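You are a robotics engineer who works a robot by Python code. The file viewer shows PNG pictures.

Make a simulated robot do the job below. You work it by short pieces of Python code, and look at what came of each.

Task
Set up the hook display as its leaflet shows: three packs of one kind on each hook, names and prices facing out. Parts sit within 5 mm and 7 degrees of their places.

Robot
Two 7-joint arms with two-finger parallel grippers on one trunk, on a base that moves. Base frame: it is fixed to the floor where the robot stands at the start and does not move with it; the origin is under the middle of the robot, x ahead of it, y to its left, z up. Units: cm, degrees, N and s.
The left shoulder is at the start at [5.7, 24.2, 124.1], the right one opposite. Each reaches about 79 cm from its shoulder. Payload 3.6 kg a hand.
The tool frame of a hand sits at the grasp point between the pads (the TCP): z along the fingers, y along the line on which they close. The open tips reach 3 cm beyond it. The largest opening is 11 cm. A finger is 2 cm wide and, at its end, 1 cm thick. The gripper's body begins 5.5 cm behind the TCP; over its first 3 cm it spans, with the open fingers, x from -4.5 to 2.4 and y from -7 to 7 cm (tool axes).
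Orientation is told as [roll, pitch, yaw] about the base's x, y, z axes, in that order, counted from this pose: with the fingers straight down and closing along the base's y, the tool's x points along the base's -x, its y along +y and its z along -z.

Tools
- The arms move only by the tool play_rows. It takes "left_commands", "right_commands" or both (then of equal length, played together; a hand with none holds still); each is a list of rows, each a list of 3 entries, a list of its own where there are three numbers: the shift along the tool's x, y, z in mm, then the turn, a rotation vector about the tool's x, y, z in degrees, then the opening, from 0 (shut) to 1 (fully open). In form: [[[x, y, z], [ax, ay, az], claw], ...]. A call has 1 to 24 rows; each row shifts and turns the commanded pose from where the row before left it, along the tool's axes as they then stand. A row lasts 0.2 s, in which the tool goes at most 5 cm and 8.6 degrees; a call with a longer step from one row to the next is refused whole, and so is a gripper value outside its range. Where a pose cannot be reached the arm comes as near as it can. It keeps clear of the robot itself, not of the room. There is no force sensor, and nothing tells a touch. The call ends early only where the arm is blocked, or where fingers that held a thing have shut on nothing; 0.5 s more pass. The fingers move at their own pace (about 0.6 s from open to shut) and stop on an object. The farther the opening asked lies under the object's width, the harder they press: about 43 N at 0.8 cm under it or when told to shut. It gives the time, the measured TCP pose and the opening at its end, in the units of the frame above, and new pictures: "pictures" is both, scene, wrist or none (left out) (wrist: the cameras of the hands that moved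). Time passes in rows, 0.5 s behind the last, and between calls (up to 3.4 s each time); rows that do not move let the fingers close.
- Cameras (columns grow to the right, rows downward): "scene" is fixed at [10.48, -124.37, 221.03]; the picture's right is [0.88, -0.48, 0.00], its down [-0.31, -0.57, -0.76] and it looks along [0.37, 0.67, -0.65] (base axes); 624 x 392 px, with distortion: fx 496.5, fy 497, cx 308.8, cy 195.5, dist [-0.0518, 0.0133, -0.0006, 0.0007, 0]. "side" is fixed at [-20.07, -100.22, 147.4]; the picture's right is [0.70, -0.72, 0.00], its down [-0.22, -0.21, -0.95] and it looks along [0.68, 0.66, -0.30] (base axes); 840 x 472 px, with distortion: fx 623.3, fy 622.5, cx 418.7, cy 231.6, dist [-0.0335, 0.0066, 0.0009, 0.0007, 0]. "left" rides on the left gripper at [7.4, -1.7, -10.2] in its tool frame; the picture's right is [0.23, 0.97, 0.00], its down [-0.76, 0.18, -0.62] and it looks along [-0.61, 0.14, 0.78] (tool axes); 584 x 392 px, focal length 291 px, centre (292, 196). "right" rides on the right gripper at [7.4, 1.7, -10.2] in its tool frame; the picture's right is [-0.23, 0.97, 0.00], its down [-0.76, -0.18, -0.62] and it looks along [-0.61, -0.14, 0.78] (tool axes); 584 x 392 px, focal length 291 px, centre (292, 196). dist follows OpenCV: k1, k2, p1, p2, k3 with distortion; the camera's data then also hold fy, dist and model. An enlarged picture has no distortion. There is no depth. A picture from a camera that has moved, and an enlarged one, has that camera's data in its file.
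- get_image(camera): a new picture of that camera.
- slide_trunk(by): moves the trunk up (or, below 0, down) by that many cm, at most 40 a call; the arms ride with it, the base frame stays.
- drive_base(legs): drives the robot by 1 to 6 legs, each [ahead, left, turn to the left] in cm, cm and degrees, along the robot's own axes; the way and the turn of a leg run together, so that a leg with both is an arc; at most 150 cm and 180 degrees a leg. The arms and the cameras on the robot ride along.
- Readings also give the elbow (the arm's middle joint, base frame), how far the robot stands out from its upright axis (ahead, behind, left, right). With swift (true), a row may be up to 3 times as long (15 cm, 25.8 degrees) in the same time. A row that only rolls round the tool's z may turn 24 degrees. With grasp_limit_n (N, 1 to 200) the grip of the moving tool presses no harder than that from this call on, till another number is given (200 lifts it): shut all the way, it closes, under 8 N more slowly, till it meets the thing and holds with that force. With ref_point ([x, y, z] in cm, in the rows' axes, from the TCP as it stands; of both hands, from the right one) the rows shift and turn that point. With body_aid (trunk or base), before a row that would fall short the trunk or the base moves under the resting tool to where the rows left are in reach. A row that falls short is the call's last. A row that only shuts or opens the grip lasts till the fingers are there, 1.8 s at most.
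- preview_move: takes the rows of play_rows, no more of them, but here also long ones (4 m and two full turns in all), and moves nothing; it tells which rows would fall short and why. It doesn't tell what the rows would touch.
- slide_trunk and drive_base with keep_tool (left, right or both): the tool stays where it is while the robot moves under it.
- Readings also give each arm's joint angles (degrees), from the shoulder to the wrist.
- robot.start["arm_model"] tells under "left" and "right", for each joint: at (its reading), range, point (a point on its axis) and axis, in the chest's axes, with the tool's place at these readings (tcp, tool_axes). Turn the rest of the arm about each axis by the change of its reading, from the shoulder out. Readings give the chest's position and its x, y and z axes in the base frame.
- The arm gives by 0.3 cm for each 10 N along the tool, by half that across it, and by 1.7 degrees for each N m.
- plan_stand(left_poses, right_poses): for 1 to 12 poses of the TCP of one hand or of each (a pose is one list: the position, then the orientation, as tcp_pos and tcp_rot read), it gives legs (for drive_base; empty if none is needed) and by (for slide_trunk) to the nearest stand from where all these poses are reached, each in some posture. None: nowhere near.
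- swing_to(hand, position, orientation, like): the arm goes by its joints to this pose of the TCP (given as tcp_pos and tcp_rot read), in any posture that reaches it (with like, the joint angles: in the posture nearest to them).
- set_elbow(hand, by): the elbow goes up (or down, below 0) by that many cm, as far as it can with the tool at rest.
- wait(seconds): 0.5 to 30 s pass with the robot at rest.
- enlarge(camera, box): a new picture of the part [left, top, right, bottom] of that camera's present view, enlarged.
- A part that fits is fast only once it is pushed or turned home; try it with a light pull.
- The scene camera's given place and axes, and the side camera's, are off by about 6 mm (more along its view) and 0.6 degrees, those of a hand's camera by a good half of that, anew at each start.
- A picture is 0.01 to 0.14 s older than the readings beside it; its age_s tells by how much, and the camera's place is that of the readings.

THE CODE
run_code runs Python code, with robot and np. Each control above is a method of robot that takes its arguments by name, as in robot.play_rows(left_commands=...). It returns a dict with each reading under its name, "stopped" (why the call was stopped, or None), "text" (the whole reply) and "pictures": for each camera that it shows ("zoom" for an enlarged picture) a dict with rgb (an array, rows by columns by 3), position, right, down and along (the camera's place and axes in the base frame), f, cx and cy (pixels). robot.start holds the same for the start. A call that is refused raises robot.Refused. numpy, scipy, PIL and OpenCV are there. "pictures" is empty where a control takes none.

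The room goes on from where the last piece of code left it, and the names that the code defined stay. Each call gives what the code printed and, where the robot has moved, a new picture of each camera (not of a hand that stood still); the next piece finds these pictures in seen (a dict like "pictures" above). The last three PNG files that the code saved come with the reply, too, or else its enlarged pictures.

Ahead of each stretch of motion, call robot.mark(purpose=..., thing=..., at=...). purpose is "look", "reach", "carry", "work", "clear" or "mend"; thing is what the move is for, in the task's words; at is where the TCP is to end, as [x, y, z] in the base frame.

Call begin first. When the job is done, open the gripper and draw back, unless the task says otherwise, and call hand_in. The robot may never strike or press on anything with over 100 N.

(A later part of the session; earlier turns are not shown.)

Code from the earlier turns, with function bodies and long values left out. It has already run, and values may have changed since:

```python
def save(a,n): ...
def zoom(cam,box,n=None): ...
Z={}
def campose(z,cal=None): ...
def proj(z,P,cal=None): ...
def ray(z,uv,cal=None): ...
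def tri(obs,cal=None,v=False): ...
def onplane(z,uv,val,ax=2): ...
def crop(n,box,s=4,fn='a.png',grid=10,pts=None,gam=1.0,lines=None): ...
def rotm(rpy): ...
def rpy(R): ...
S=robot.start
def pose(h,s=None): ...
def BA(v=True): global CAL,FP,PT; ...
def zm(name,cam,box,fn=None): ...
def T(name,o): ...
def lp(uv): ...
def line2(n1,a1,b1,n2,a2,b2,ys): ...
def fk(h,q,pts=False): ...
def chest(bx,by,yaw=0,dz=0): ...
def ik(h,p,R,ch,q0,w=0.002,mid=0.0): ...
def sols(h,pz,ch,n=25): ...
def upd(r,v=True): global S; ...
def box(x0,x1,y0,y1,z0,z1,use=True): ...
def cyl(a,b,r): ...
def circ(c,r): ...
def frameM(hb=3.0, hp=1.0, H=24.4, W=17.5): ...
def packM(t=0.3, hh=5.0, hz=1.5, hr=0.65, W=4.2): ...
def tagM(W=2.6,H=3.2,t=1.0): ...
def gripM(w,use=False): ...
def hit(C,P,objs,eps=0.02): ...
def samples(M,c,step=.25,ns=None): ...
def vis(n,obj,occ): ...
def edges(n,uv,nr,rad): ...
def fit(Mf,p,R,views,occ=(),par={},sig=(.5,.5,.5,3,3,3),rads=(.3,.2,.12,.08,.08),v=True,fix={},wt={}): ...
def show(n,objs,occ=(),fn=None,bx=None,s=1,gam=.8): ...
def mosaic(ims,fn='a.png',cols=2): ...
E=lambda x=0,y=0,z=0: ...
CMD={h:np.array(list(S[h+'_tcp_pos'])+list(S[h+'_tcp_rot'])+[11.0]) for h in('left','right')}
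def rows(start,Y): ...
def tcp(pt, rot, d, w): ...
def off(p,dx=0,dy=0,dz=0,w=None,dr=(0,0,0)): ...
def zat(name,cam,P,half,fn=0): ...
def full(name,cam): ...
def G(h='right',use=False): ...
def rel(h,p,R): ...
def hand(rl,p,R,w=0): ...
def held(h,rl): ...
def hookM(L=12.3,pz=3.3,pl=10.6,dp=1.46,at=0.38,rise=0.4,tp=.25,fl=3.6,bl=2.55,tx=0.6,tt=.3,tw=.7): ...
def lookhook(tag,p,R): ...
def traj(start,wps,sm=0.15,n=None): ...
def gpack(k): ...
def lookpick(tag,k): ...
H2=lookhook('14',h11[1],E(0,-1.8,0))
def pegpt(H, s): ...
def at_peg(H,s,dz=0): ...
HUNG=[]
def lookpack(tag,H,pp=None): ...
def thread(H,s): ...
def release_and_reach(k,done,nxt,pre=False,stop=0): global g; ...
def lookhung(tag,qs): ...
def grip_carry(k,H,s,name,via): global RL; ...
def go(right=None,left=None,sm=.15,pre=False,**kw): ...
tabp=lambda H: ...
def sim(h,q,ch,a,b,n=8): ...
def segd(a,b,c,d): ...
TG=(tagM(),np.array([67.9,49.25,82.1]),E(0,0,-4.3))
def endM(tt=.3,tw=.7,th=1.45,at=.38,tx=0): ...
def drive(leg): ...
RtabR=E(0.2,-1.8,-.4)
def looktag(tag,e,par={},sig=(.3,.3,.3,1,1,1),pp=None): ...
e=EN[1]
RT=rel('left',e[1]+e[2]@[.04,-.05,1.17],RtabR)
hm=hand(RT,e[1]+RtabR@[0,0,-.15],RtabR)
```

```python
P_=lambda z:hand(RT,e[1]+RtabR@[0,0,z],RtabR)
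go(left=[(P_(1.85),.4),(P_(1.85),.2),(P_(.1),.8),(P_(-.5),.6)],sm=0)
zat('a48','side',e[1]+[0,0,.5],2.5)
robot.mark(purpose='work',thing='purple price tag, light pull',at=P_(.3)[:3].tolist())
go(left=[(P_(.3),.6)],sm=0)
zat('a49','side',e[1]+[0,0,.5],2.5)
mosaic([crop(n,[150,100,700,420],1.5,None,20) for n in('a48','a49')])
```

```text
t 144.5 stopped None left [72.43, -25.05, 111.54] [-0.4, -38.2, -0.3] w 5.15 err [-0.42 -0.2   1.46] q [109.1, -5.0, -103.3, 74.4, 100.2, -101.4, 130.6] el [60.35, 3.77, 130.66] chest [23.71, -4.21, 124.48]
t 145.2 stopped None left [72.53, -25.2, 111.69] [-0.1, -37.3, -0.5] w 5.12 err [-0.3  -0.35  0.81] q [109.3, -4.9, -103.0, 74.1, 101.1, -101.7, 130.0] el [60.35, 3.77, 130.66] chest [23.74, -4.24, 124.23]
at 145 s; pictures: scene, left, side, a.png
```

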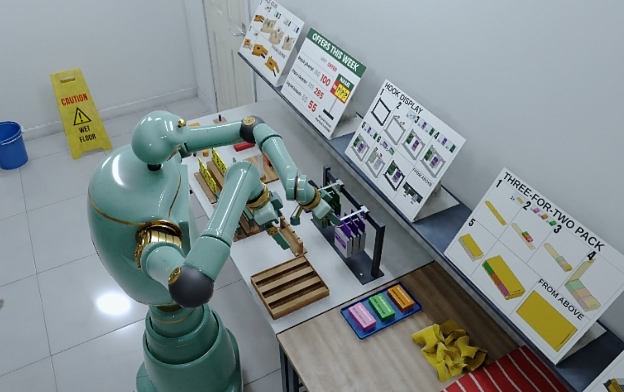

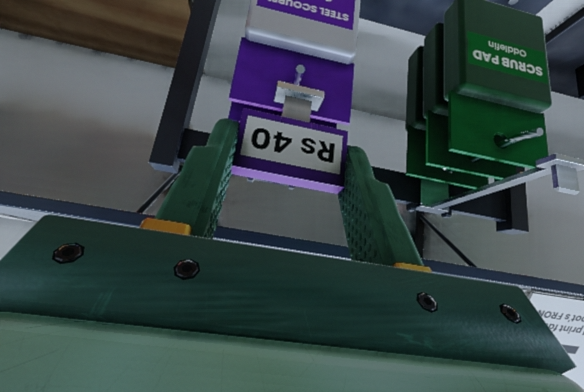

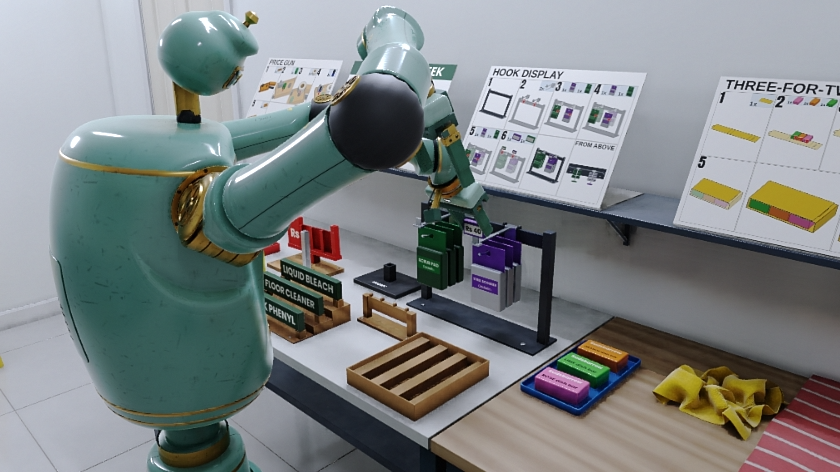

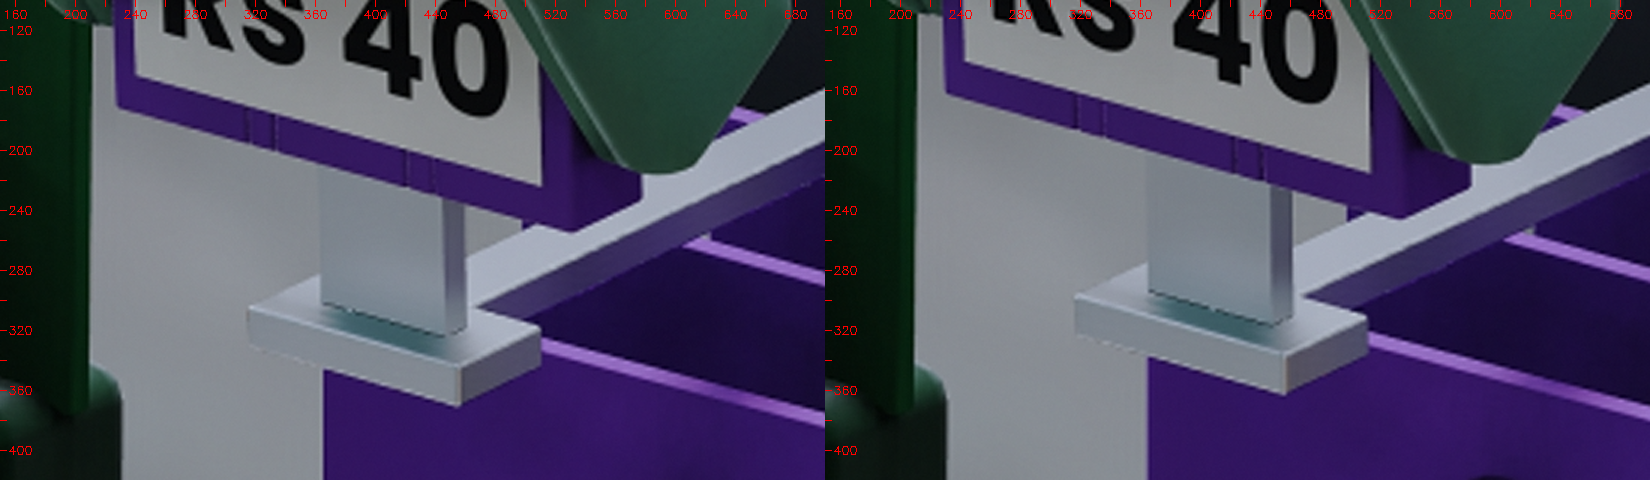

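```python
robot.mark(purpose='mend',thing='purple price tag',at=P_(2.1)[:3].tolist())
go(left=[(P_(2.1),.8)],sm=0)
t,e1=looktag('50',e)
zat('a50w','side',[81,-25,105],7); zat('b50w','scene',[82,-25,105],7)
mosaic([show(n,[H2,HUNG[0],HUNG[2],HUNG[4]],[G('left')]) for n in('a50w','b50w')],'b.png')
```

```text
t 146.4 stopped None left [72.67, -25.04, 112.83] [0.0, -36.7, -0.6] w 5.12 err [-0.1  -0.18  0.15] q [110.4, -4.7, -102.1, 73.8, 102.9, -102.6, 129.2] el [59.99, 3.82, 131.47] chest [23.93, -4.35, 124.28]
fixed tag p [ 73.86 -25.03 109.21] rot [ 0.25 -3.81 -0.28] {} [('a50', 55, 0.15), ('b50', 10, 0.33)]
fixed tab p [ 74.06 -25.05 106.95] rot [ 0.13 -2.06 -0.62] {} [('a50', 143, 0.46), ('b50', 110, 0.41)]
  => fixed: tag in tab frame [-0.12  0.03  2.27] expected [ 0.01 -0.01  2.1 ]
p [ 74.06 -25.23 106.88] rot [ 0.04 -2.12 -0.73] {} [('l50', 73, 0.53)]
p [ 73.84 -25.24 109.12] rot [ 0.32 -3.91 -0.33] {} [('l50', 79, 0.3)]
  => l [-0.14 -0.01  2.26]
p [ 74.14 -25.23 106.98] rot [ 0.04 -2.12 -0.72] {} [('r50', 40, 0.78)]
p [ 73.93 -25.23 109.22] rot [ 0.31 -3.81 -0.33] {} [('r50', 17, 0.3)]
  => r [-0.13 -0.    2.25]
at 146 s; pictures: scene, left, side, a.png, b.png
```

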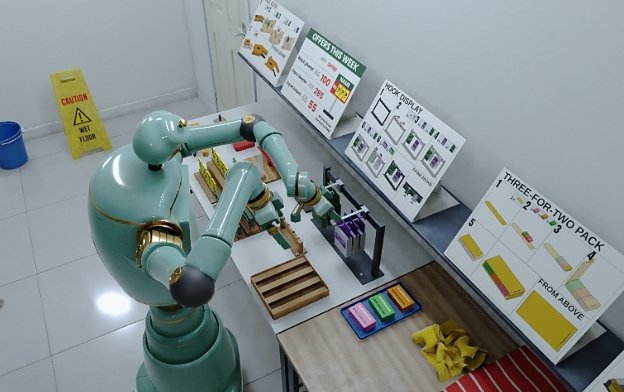

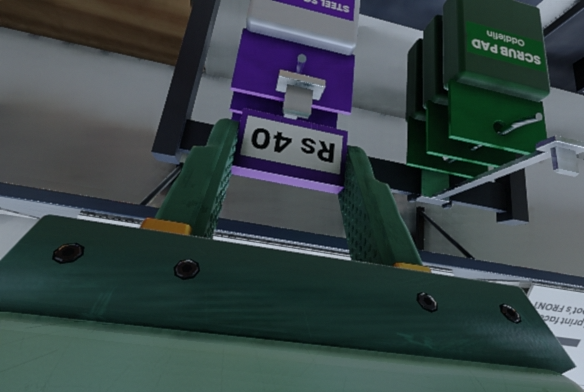

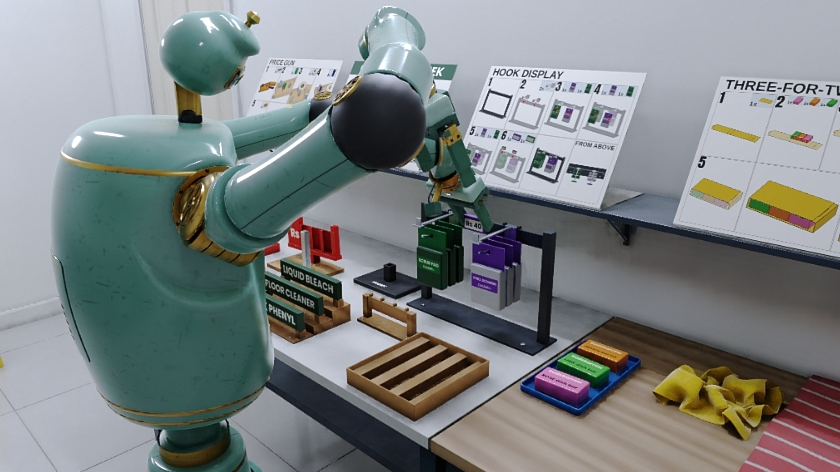

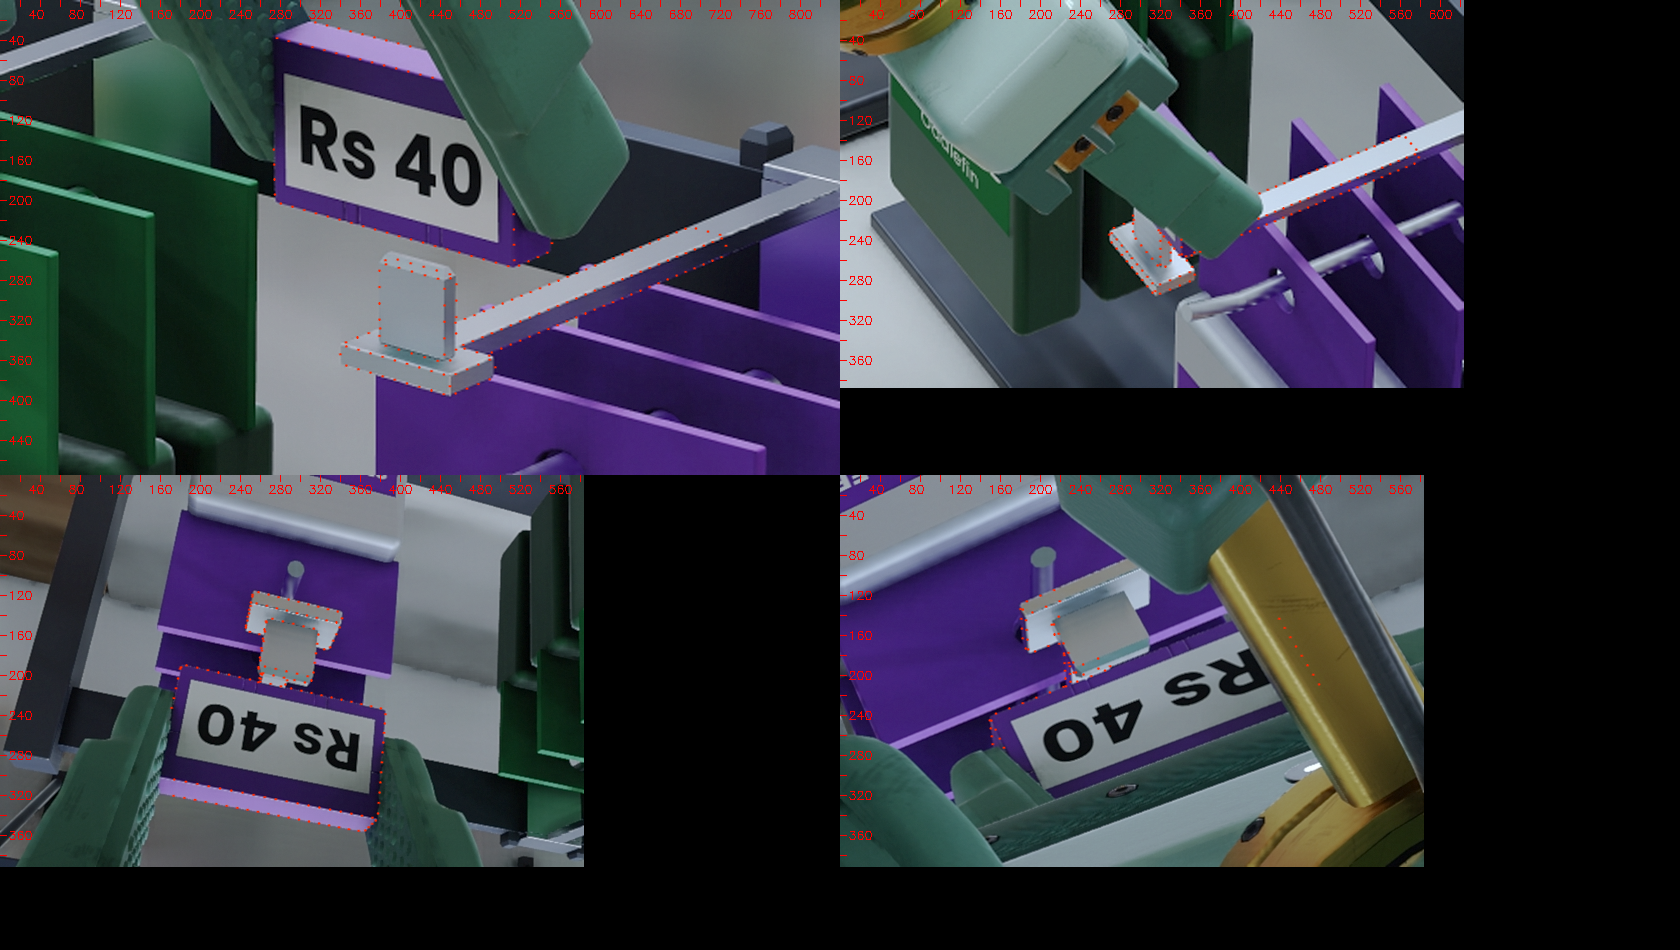

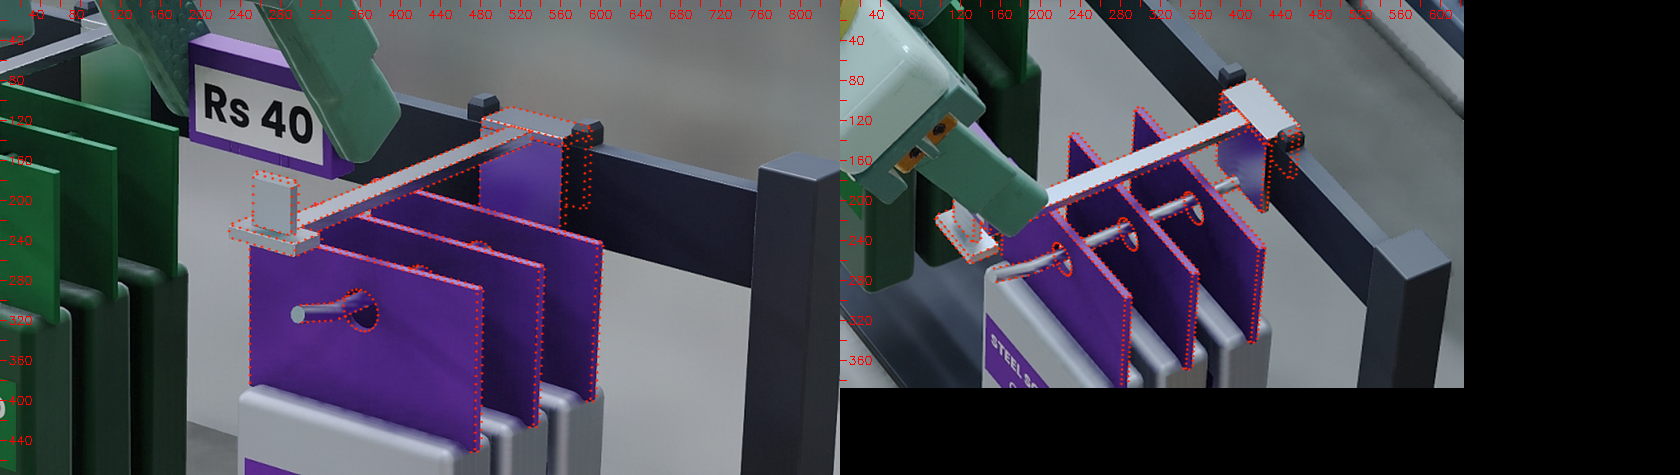

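```python
RtabR=E(.15,-2.0,-.5)
RT=rel('left',e[1]+e[2]@[-.13,.01,2.26],E(.28,-3.85,-.3))
P_=lambda z:hand(RT,e[1]+RtabR@[.04,-.02,z],RtabR)
robot.mark(purpose='mend',thing='purple price tag',at=P_(0)[:3].tolist())
go(left=[(P_(1.95),.4),(P_(1.15),.8)],sm=0)
t,e1=looktag('51',e)
```

```text
t 147.9 stopped None left [73.05, -25.13, 111.96] [-0.1, -35.4, -0.5] w 5.12 err [-0.05 -0.25  0.35] q [109.0, -4.8, -101.9, 72.2, 102.6, -101.7, 127.5] el [60.38, 3.86, 130.69] chest [23.88, -4.32, 124.29]
fixed tag p [ 74.44 -24.84 108.03] rot [ -0.98 -12.15  -2.61] {} [('a51', 43, 0.18), ('b51', 11, 0.97)]
fixed tab p [ 74.03 -25.06 106.76] rot [ 0.08 -3.02 -0.67] {} [('a51', 124, 0.39), ('b51', 88, 0.41)]
  => fixed: tag in tab frame [0.47 0.23 1.24] expected [ 0.04 -0.02  1.15]
p [ 73.99 -24.97 106.95] rot [ 0.04 -2.12 -0.74] {} [('l51', 43, 0.35)]
p [ 74.11 -24.76 108.2 ] rot [-0.85 -3.   -2.63] {} [('l51', 74, 0.27)]
  => l [0.16 0.21 1.24]
p [ 74.01 -25.25 106.87] rot [ 0.04 -2.12 -0.74] {} [('r51', 15, 0.69)]
p [ 74.42 -25.09 108.14] rot [ -1.66 -12.15  -2.46] {} [('r51', 20, 0.08)]
  => r [0.46 0.17 1.25]
at 148 s; pictures: scene, left, side, a.png
```

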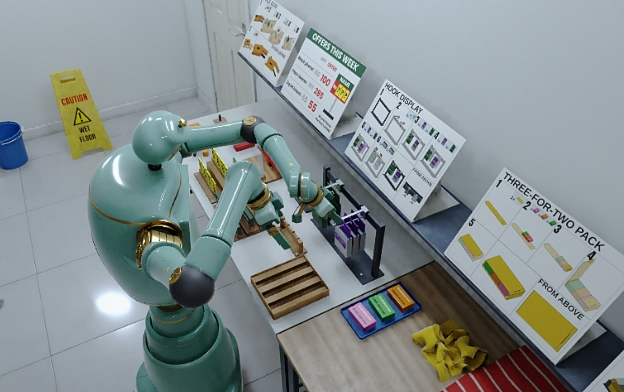

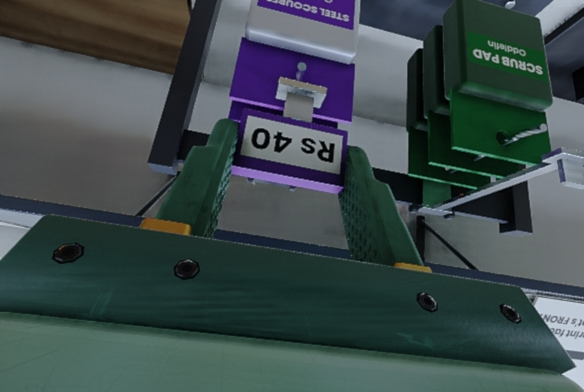

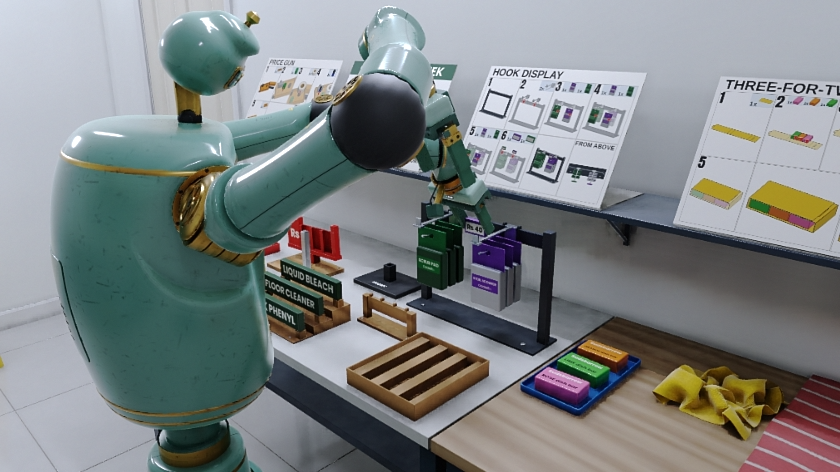

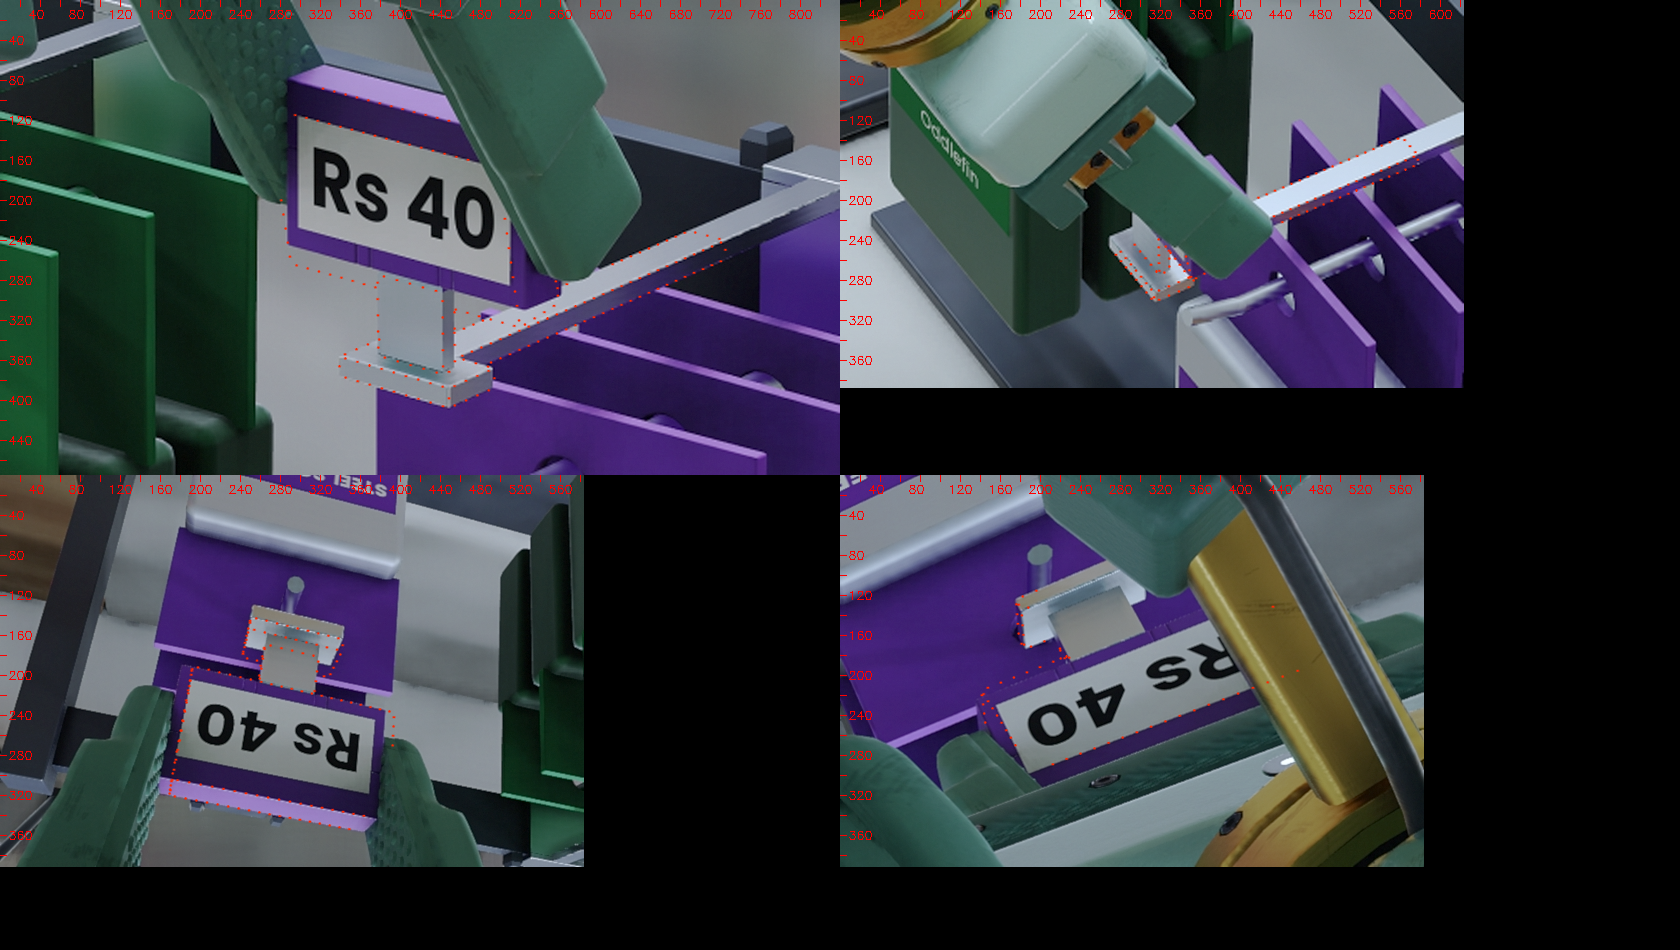

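```python
eD=(e[0],e1[1],e1[2])
t,e1=looktag('52',eD,pp=(eD[1]+[0,0,1.6],RtabR),sig=(.2,.2,.2,.3,.5,.3))
zm('l52z','left',[240,65,360,150],0); zat('a52z','side',eD[1]+[0,0,1.2],2.2); zat('r52z','right',eD[1]+[0,0,1.2],2.2)
mosaic([crop(n,[0,0,840,475],1.2,None,20,gam=.7) for n in('l52z','r52z','a52z')],'b.png')
```

```text
fixed tag p [ 74.16 -25.07 108.39] rot [-0.01 -2.54 -0.48] {} [('a52', 57, 0.26), ('b52', 10, 0.28)]
fixed tab p [ 74.04 -25.05 106.75] rot [ 0.1  -3.04 -0.76] {} [('a52', 128, 0.32), ('b52', 89, 0.36)]
  => fixed: tag in tab frame [ 0.2  -0.01  1.62] expected [0.08 0.   1.6 ]
p [ 74.06 -24.96 106.56] rot [ 0.08 -3.01 -0.66] {} [('l52', 64, 0.64)]
p [ 74.11 -25.01 108.2 ] rot [-0.05 -2.6  -0.61] {} [('l52', 79, 0.32)]
  => l [ 0.13 -0.05  1.64]
p [ 74.08 -25.24 106.81] rot [ 0.08 -3.02 -0.67] {} [('r52', 14, 0.75)]
p [ 74.17 -25.28 108.41] rot [ 0.03 -2.54 -0.47] {} [('r52', 14, 0.31)]
  => r [ 0.18 -0.03  1.59]
at 148 s; pictures: a.png
```

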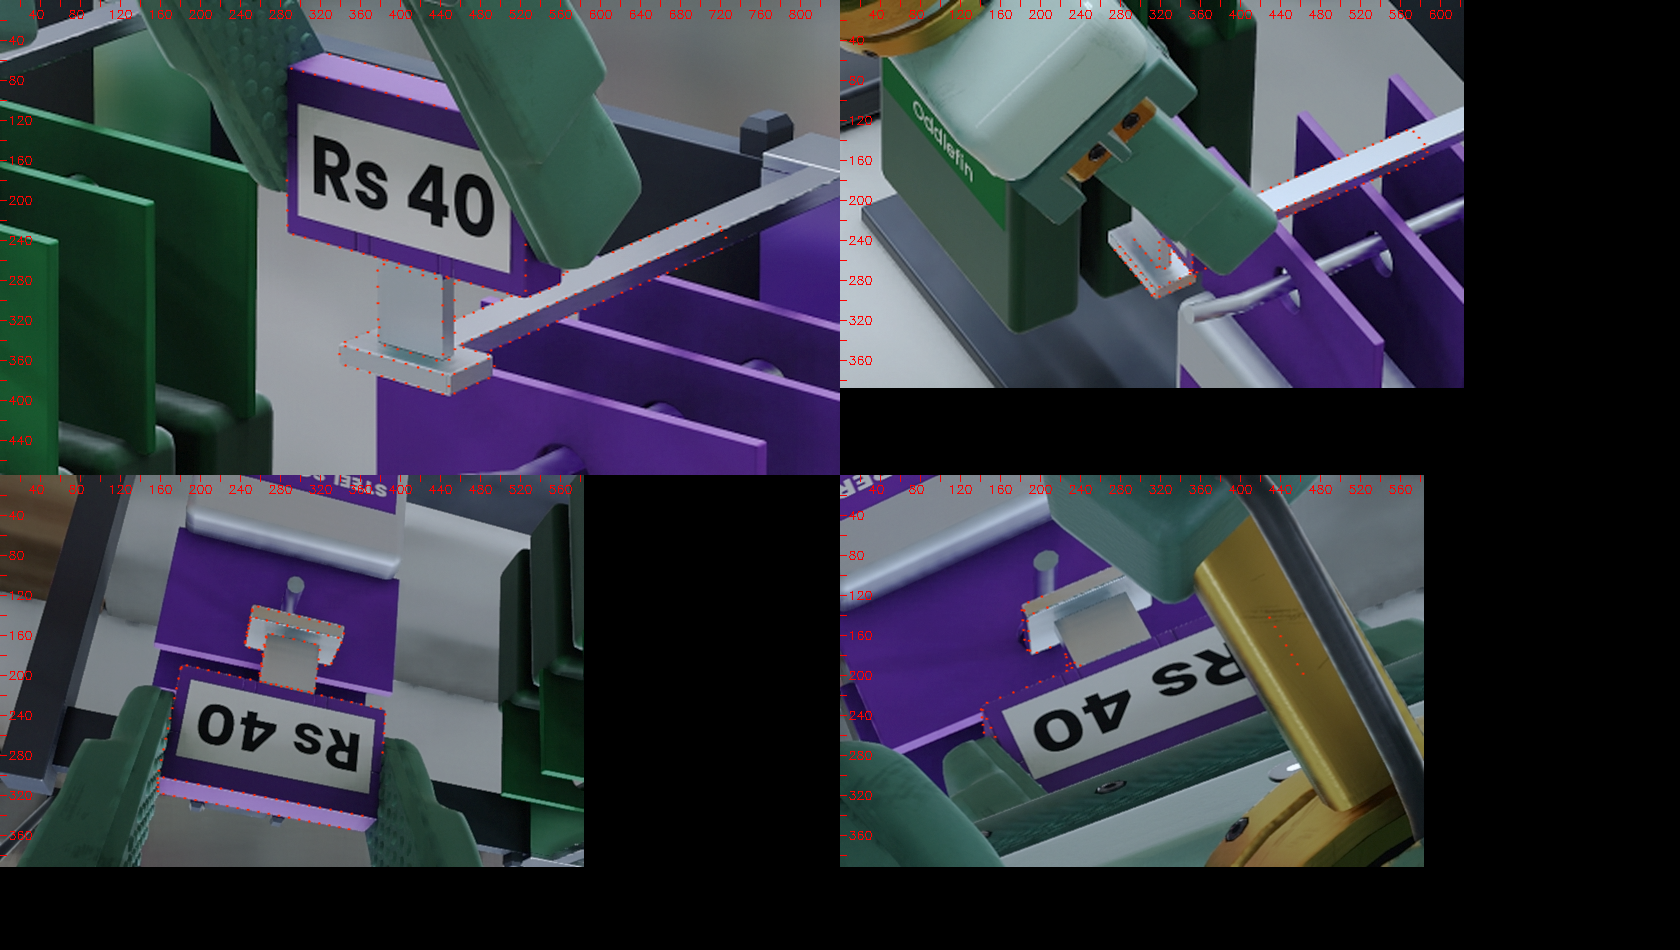

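```python
ox,oy=-.09,-.02
P_=lambda z:hand(RT,e[1]+RtabR@[ox,oy,z],RtabR)
go(left=[(P_(1.72),.6)],sm=0)
t,e1=looktag('53',e,pp=(e[1]+RtabR@[.03,0,1.72],RtabR),sig=(.2,.2,.2,.3,.5,.3))
```

```text
t 148.9 stopped None left [72.95, -25.05, 112.16] [0.1, -35.1, -0.6] w 5.12 err [ 0.   -0.17 -0.01] q [109.4, -4.6, -101.6, 72.5, 103.3, -102.1, 127.6] el [60.33, 3.52, 130.68] chest [23.94, -4.35, 124.28]
fixed tag p [ 74.04 -25.01 108.65] rot [ 0.03 -2.22 -0.54] {} [('a53', 56, 0.12), ('b53', 10, 0.39)]
fixed tab p [ 74.06 -25.05 106.96] rot [ 0.13 -2.07 -0.68] {} [('a53', 140, 0.41), ('b53', 89, 0.36)]
  => fixed: tag in tab frame [0.05 0.05 1.69] expected [ 0.03 -0.    1.72]
p [ 74.07 -24.85 106.98] rot [ 0.03 -2.11 -0.74] {} [('l53', 61, 0.37)]
p [ 73.99 -24.83 108.69] rot [ 0.03 -2.39 -0.66] {} [('l53', 78, 0.33)]
  => l [-0.02  0.02  1.71]
p [ 74.14 -25.16 106.99] rot [ 0.04 -2.12 -0.74] {} [('r53', 18, 0.64)]
p [ 74.11 -25.21 108.65] rot [ 0.05 -2.22 -0.53] {} [('r53', 12, 0.32)]
  => r [ 0.03 -0.05  1.66]
at 149 s; pictures: scene, side, a.png
```

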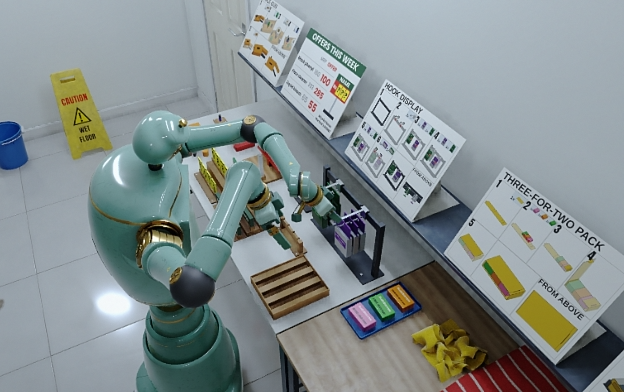

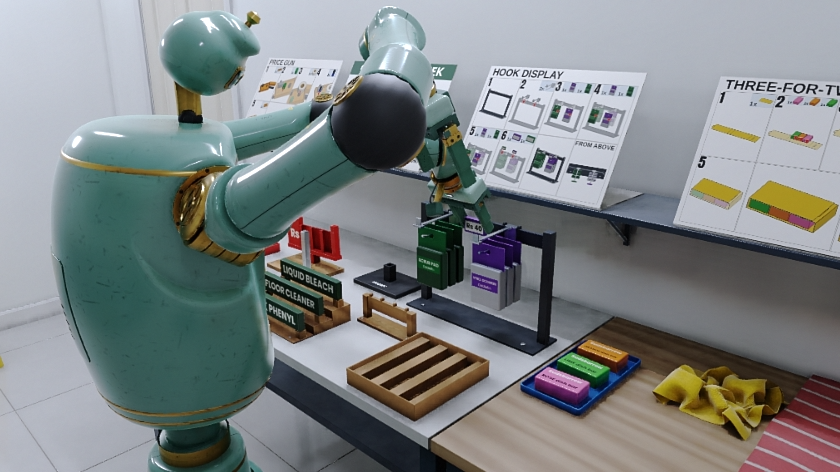

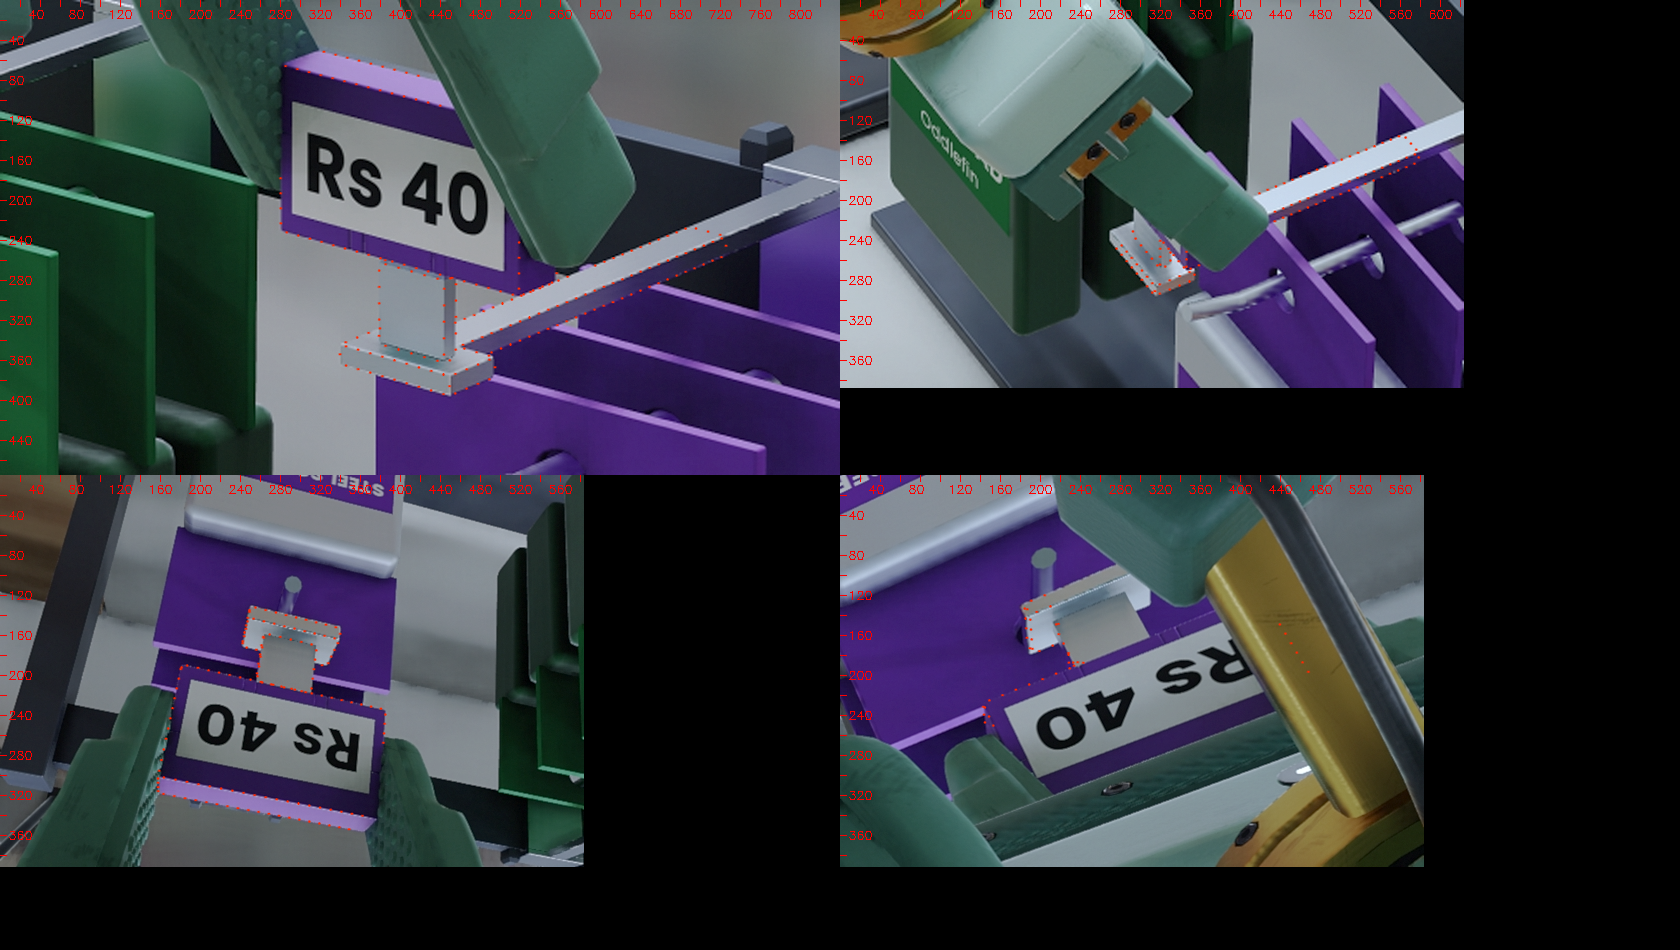

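```python
ox,oy=-.13,-.05
go(left=[(P_(1.25),.6)],sm=0)
t,e1=looktag('54',e,pp=(e[1]+RtabR@[.03,0,1.3],RtabR),sig=(.2,.2,.2,.3,.5,.3))
```

```text
t 149.9 stopped None left [72.94, -25.06, 111.65] [-0.1, -35.1, -0.5] w 5.12 err [ 0.02 -0.15 -0.05] q [109.0, -4.7, -101.9, 72.6, 102.8, -101.7, 127.9] el [60.47, 3.6, 130.88] chest [23.95, -4.35, 124.28]
fixed tag p [ 74.01 -25.05 108.21] rot [ 0.04 -2.32 -0.57] {} [('a54', 53, 0.02), ('b54', 9, 0.35)]
fixed tab p [ 74.05 -25.06 106.95] rot [ 0.04 -2.04 -0.57] {} [('a54', 114, 0.41), ('b54', 81, 0.31)]
  => fixed: tag in tab frame [0.   0.01 1.26] expected [ 0.03 -0.    1.3 ]
p [ 74.06 -25.07 106.88] rot [ 0.04 -2.12 -0.74] {} [('l54', 53, 0.45)]
p [ 73.95 -25.13 108.15] rot [ 0.1  -2.64 -0.59] {} [('l54', 80, 0.27)]
  => l [-0.07 -0.05  1.28]
p [ 74.11 -25.24 107.01] rot [ 0.04 -2.12 -0.74] {} [('r54', 20, 0.35)]
p [ 74.05 -25.27 108.23] rot [ 0.08 -2.32 -0.6 ] {} [('r54', 14, 0.32)]
  => r [-0.01 -0.03  1.22]
at 150 s; pictures: scene, left, side, a.png
```

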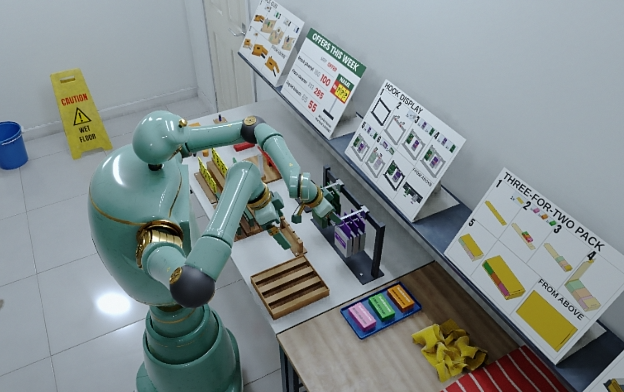

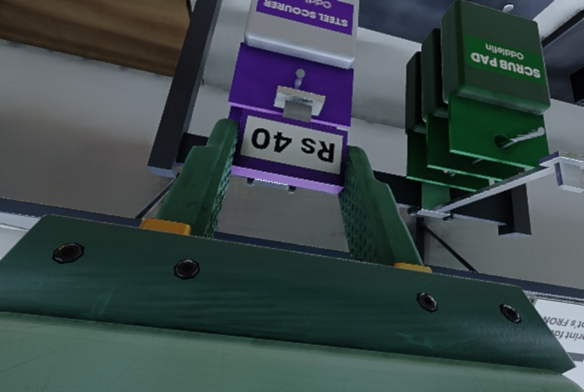

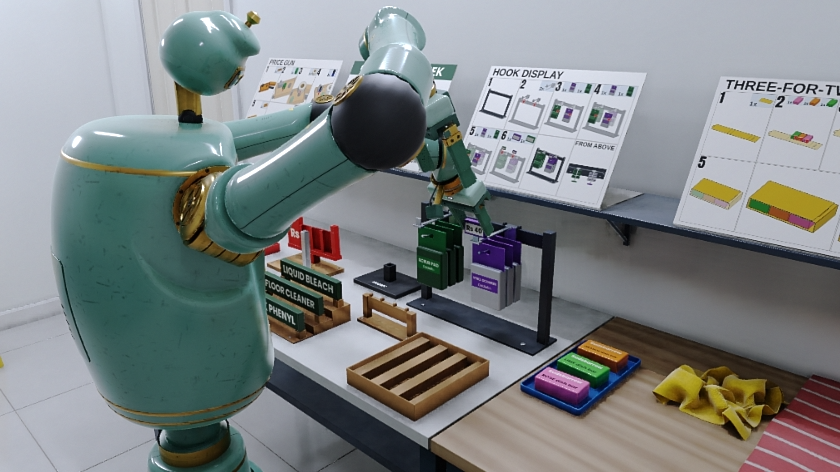

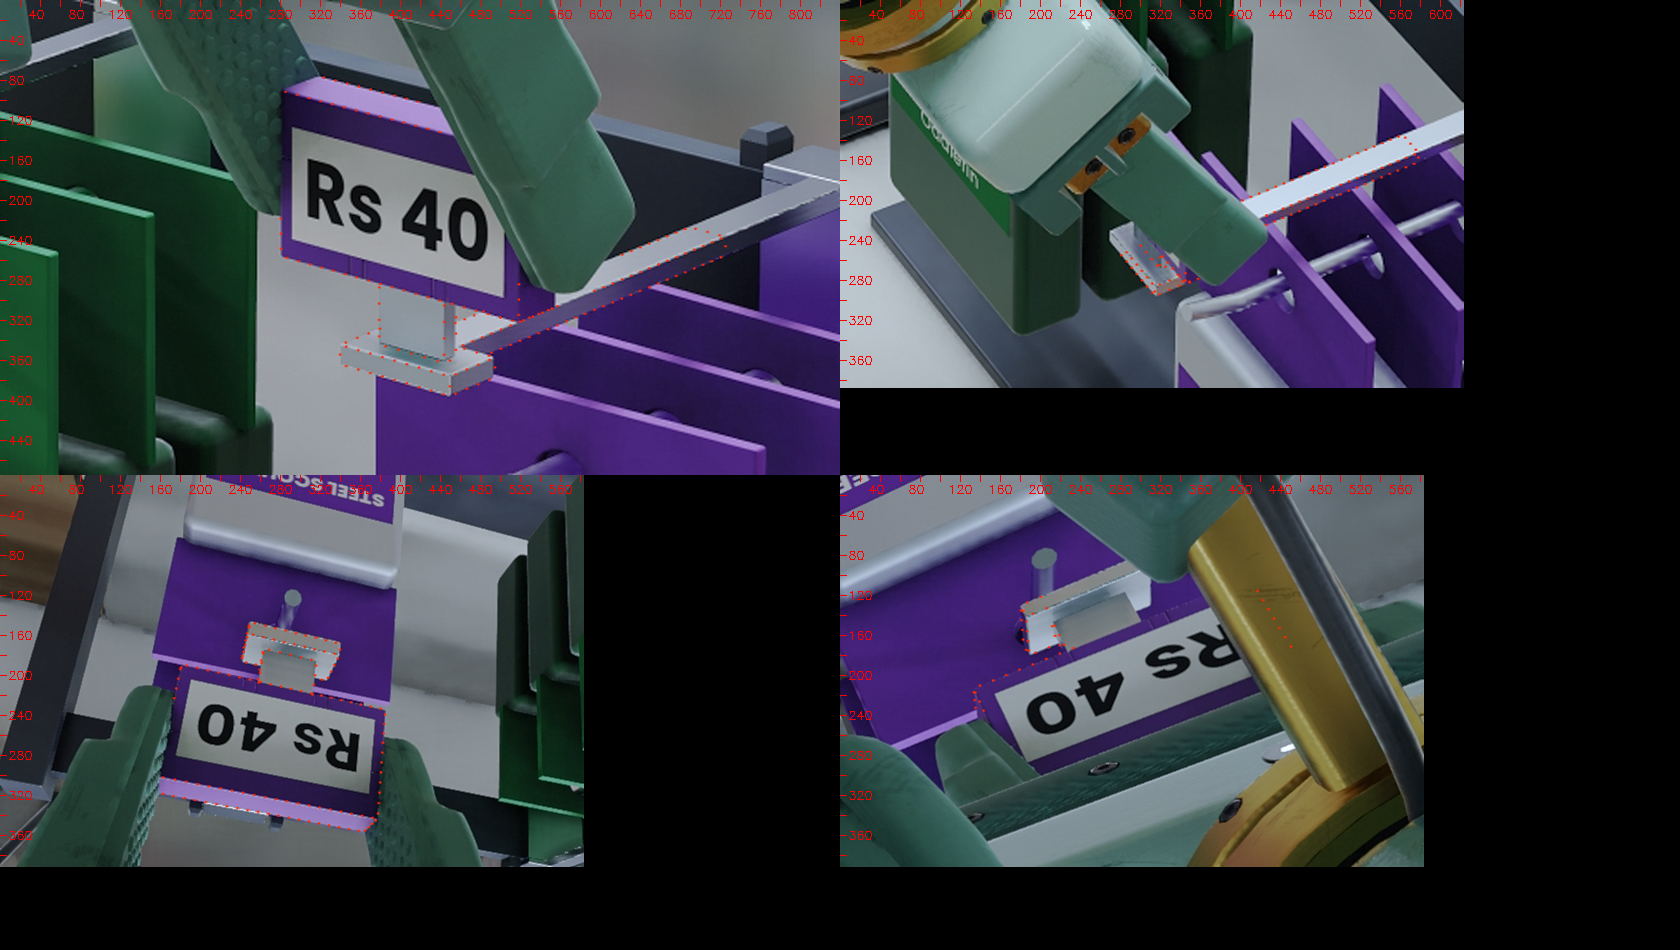

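```python
ox=-.11
robot.mark(purpose='work',thing='purple price tag, press home on the hook',at=P_(-.55)[:3].tolist())
go(left=[(P_(0),.6),(P_(-.55),.4)],sm=0)
zat('a55','side',e[1]+[0,0,.5],2.5)
robot.mark(purpose='work',thing='purple price tag, light pull',at=P_(.25)[:3].tolist())
go(left=[(P_(.25),.6)],sm=0)
zat('a56','side',e[1]+[0,0,.5],2.5)
mosaic([crop(n,[150,100,700,420],1.5,None,20) for n in('a55','a56')])
```

```text
t 151.2 stopped None left [72.78, -25.09, 110.25] [-0.1, -35.5, -0.5] w 5.12 err [-0.23 -0.19  0.35] q [107.4, -4.9, -102.8, 72.7, 100.7, -100.6, 128.4] el [60.46, 3.8, 129.75] chest [23.81, -4.28, 124.24]
t 152.1 stopped None left [72.97, -25.14, 110.66] [-0.1, -35.0, -0.6] w 5.12 err [-0.01 -0.23 -0.04] q [107.8, -4.8, -102.4, 72.5, 101.6, -101.0, 127.9] el [60.18, 3.86, 129.8] chest [24.06, -4.36, 124.4]
at 152 s; pictures: scene, left, side, a.png
```

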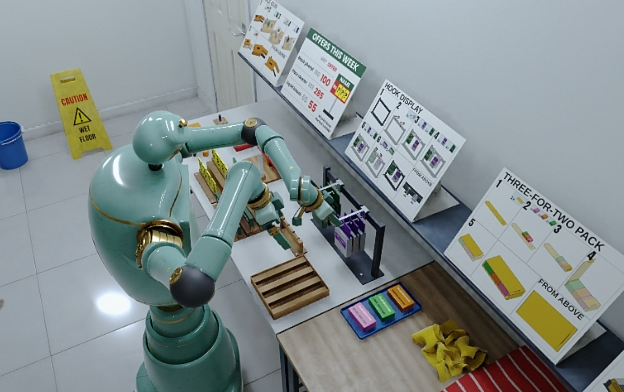

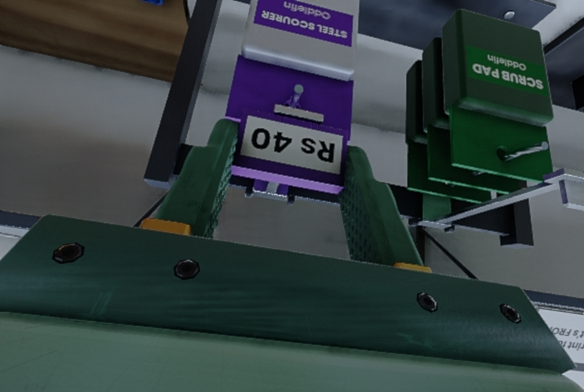

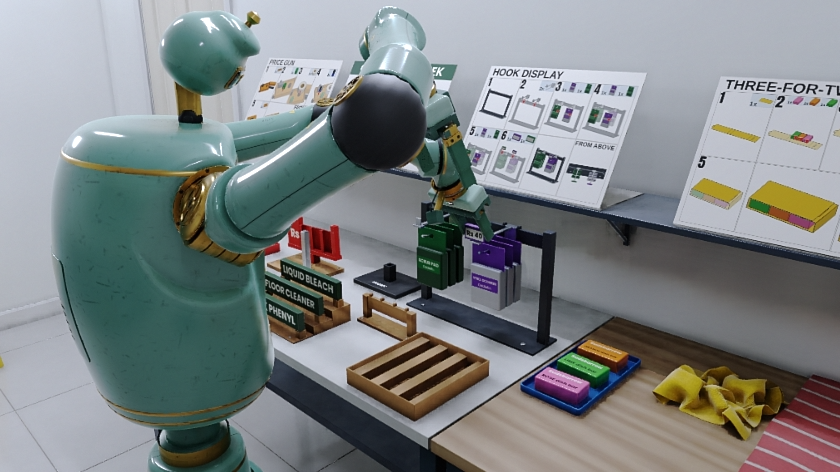

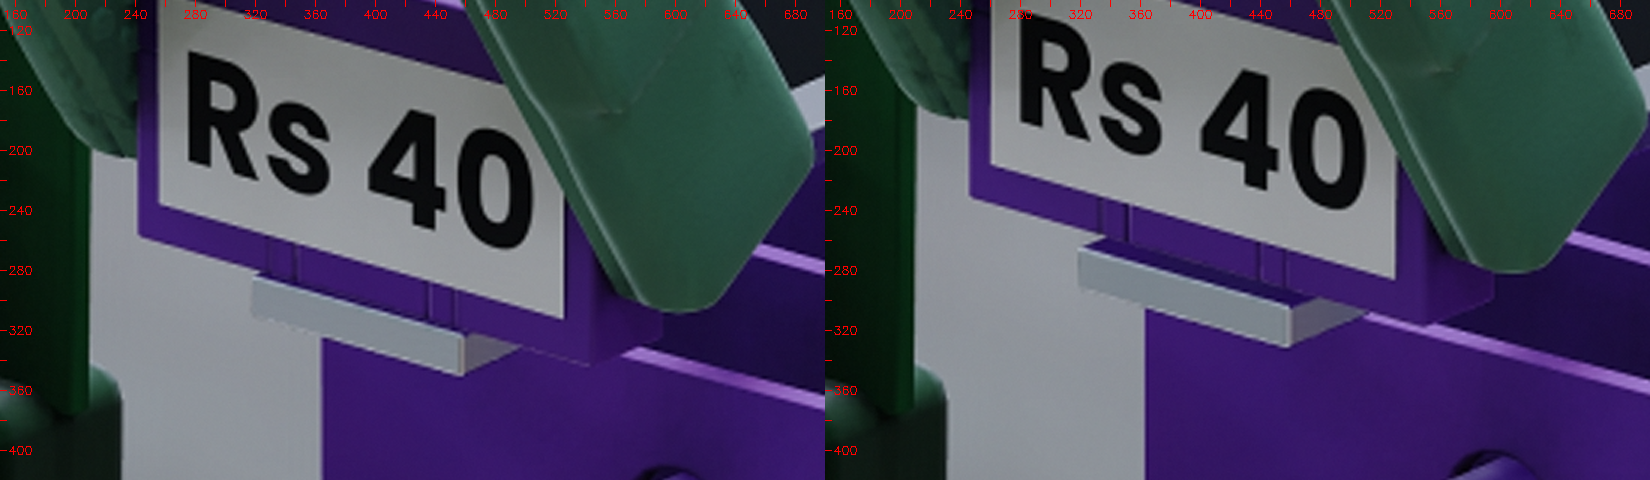

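```python
print('plate corner',onplane('sc_gt',(231,238),83.0),onplane('sc_gt',(335,385),83.0))
z=Z['left0']; p_,R_=pose('left',z['S'])
for uv in[(44,214),(521,284)]:
    o_,d_=ray('left0',uv); o_=R_.T@(o_-p_); d_=R_.T@d_; print('rail end',o_+d_*(-5.5-o_[2])/d_[2])
robot.mark(purpose='work',thing='purple price tag, seat on the hook',at=P_(0)[:3].tolist())
ox=-.14
go(left=[(P_(-.02),.2)],sm=0)
c=CMD['left'].copy()
robot.mark(purpose='clear',thing='purple price tag',at=off(c,-3,0,6)[:3].tolist())
go(left=[(off(c,w=7.2),.2)],sm=0)
gG=tcp(TG[1]+[0,0,2.1],[0,-20,85.7],2.0,2.8)
W=[(off(c,-3,0,6,w=7.2),.55),([68,10,118,0,-28,38,2.8],1.45),(off(gG,.3,-1,19),1.6),(off(gG,0,0,4.0),.85)]
Y=go(left=W,sm=.12,pre=2); print(Y['left'][:,[0,1,2,5,6]].round(1).tolist())
ch=(np.array(S['chest position']),np.array(S['chest axes']).T)
q=np.array(S['left_joint angles']); a=CMD['left']
for b in [w[0] for w in W]+[gG]:
    q,er=sim('left',q,ch,a,b); a=b; print(q.round(0),round(er,2),(fk('left',q,True)[2]@ch[1].T+ch[0])[[3,5]].round(0).tolist())
```

```text
plate corner [71.772 51.175 83.   ] [71.444 31.999 83.   ]
rail end [ 2.519 -5.396 -5.5  ]
rail end [ 2.641  5.233 -5.5  ]
t 152.6 stopped None left [72.93, -25.11, 110.45] [-0.1, -35.1, -0.6] w 5.12 err [-0.03 -0.2   0.02] q [107.7, -4.8, -102.5, 72.7, 101.3, -100.9, 128.2] el [60.18, 3.86, 129.8] chest [24.05, -4.36, 124.41]
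t 153.3 stopped None left [72.92, -25.13, 110.45] [0.0, -35.1, -0.7] w 7.25 err [-0.04 -0.22  0.02] q [107.7, -4.8, -102.5, 72.6, 101.4, -100.9, 128.1] el [60.18, 3.86, 129.8] chest [24.04, -4.36, 124.41]
24 rows; max step [(np.float64(49.3), np.float64(6.0))] every row is in reach
[[72.6, -24.9, 111.2, -0.7, 7.2], [71.6, -24.9, 113.1, -0.6, 7.2], [70.6, -24.6, 115.1, -0.3, 7.2], [69.9, -22.4, 116.4, 2.1, 2.8], [69.6, -18.0, 116.7, 7.0, 2.8], [69.3, -13.2, 117.0, 12.3, 2.8], [69.0, -8.5, 117.2, 17.6, 2.8], [68.8, -3.7, 117.4, 22.8, 2.8], [68.5, 1.1, 117.6, 28.1, 2.8], [68.2, 5.9, 117.8, 33.4, 2.8], [68.1, 10.6, 117.5, 38.9, 2.8], [68.0, 15.3, 116.2, 44.7, 2.8], [68.0, 19.9, 114.6, 50.6, 2.8], [68.1, 24.6, 113.0, 56.5, 2.8], [68.1, 29.3, 111.4, 62.5, 2.8], [68.1, 33.9, 109.8, 68.4, 2.8], [68.1, 38.6, 108.2, 74.3, 2.8], [68.1, 43.2, 106.5, 80.1, 2.8], [68.1, 46.7, 104.4, 84.5, 2.8], [68.1, 47.8, 101.3, 85.6, 2.8], [68.0, 48.1, 97.8, 85.7, 2.8], [67.9, 48.3, 94.3, 85.7, 2.8], [67.9, 48.5, 91.4, 85.7, 2.8], [67.8, 48.6, 90.1, 85.7, 2.8]]
[ 114.   -4.  -98.   77.  110. -109.  133.] 0.0 [[60.0, 4.0, 133.0], [59.0, -25.0, 132.0]]
[ 139.   47. -118.  126.  133. -117.  165.] 0.0 [[57.0, 33.0, 139.0], [61.0, 5.0, 135.0]]
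[ 138.  104. -125.  104.  109. -129.  149.] 0.0 [[40.0, 48.0, 119.0], [68.0, 41.0, 123.0]]
[ 125.   96. -146.   95.   87.  -83.  137.] 0.0 [[42.0, 48.0, 121.0], [67.0, 42.0, 108.0]]
[ 112.   88. -147.   91.   86.  -67.  138.] 0.0 [[46.0, 47.0, 123.0], [67.0, 42.0, 104.0]]
at 153 s; pictures: scene, left, side
```

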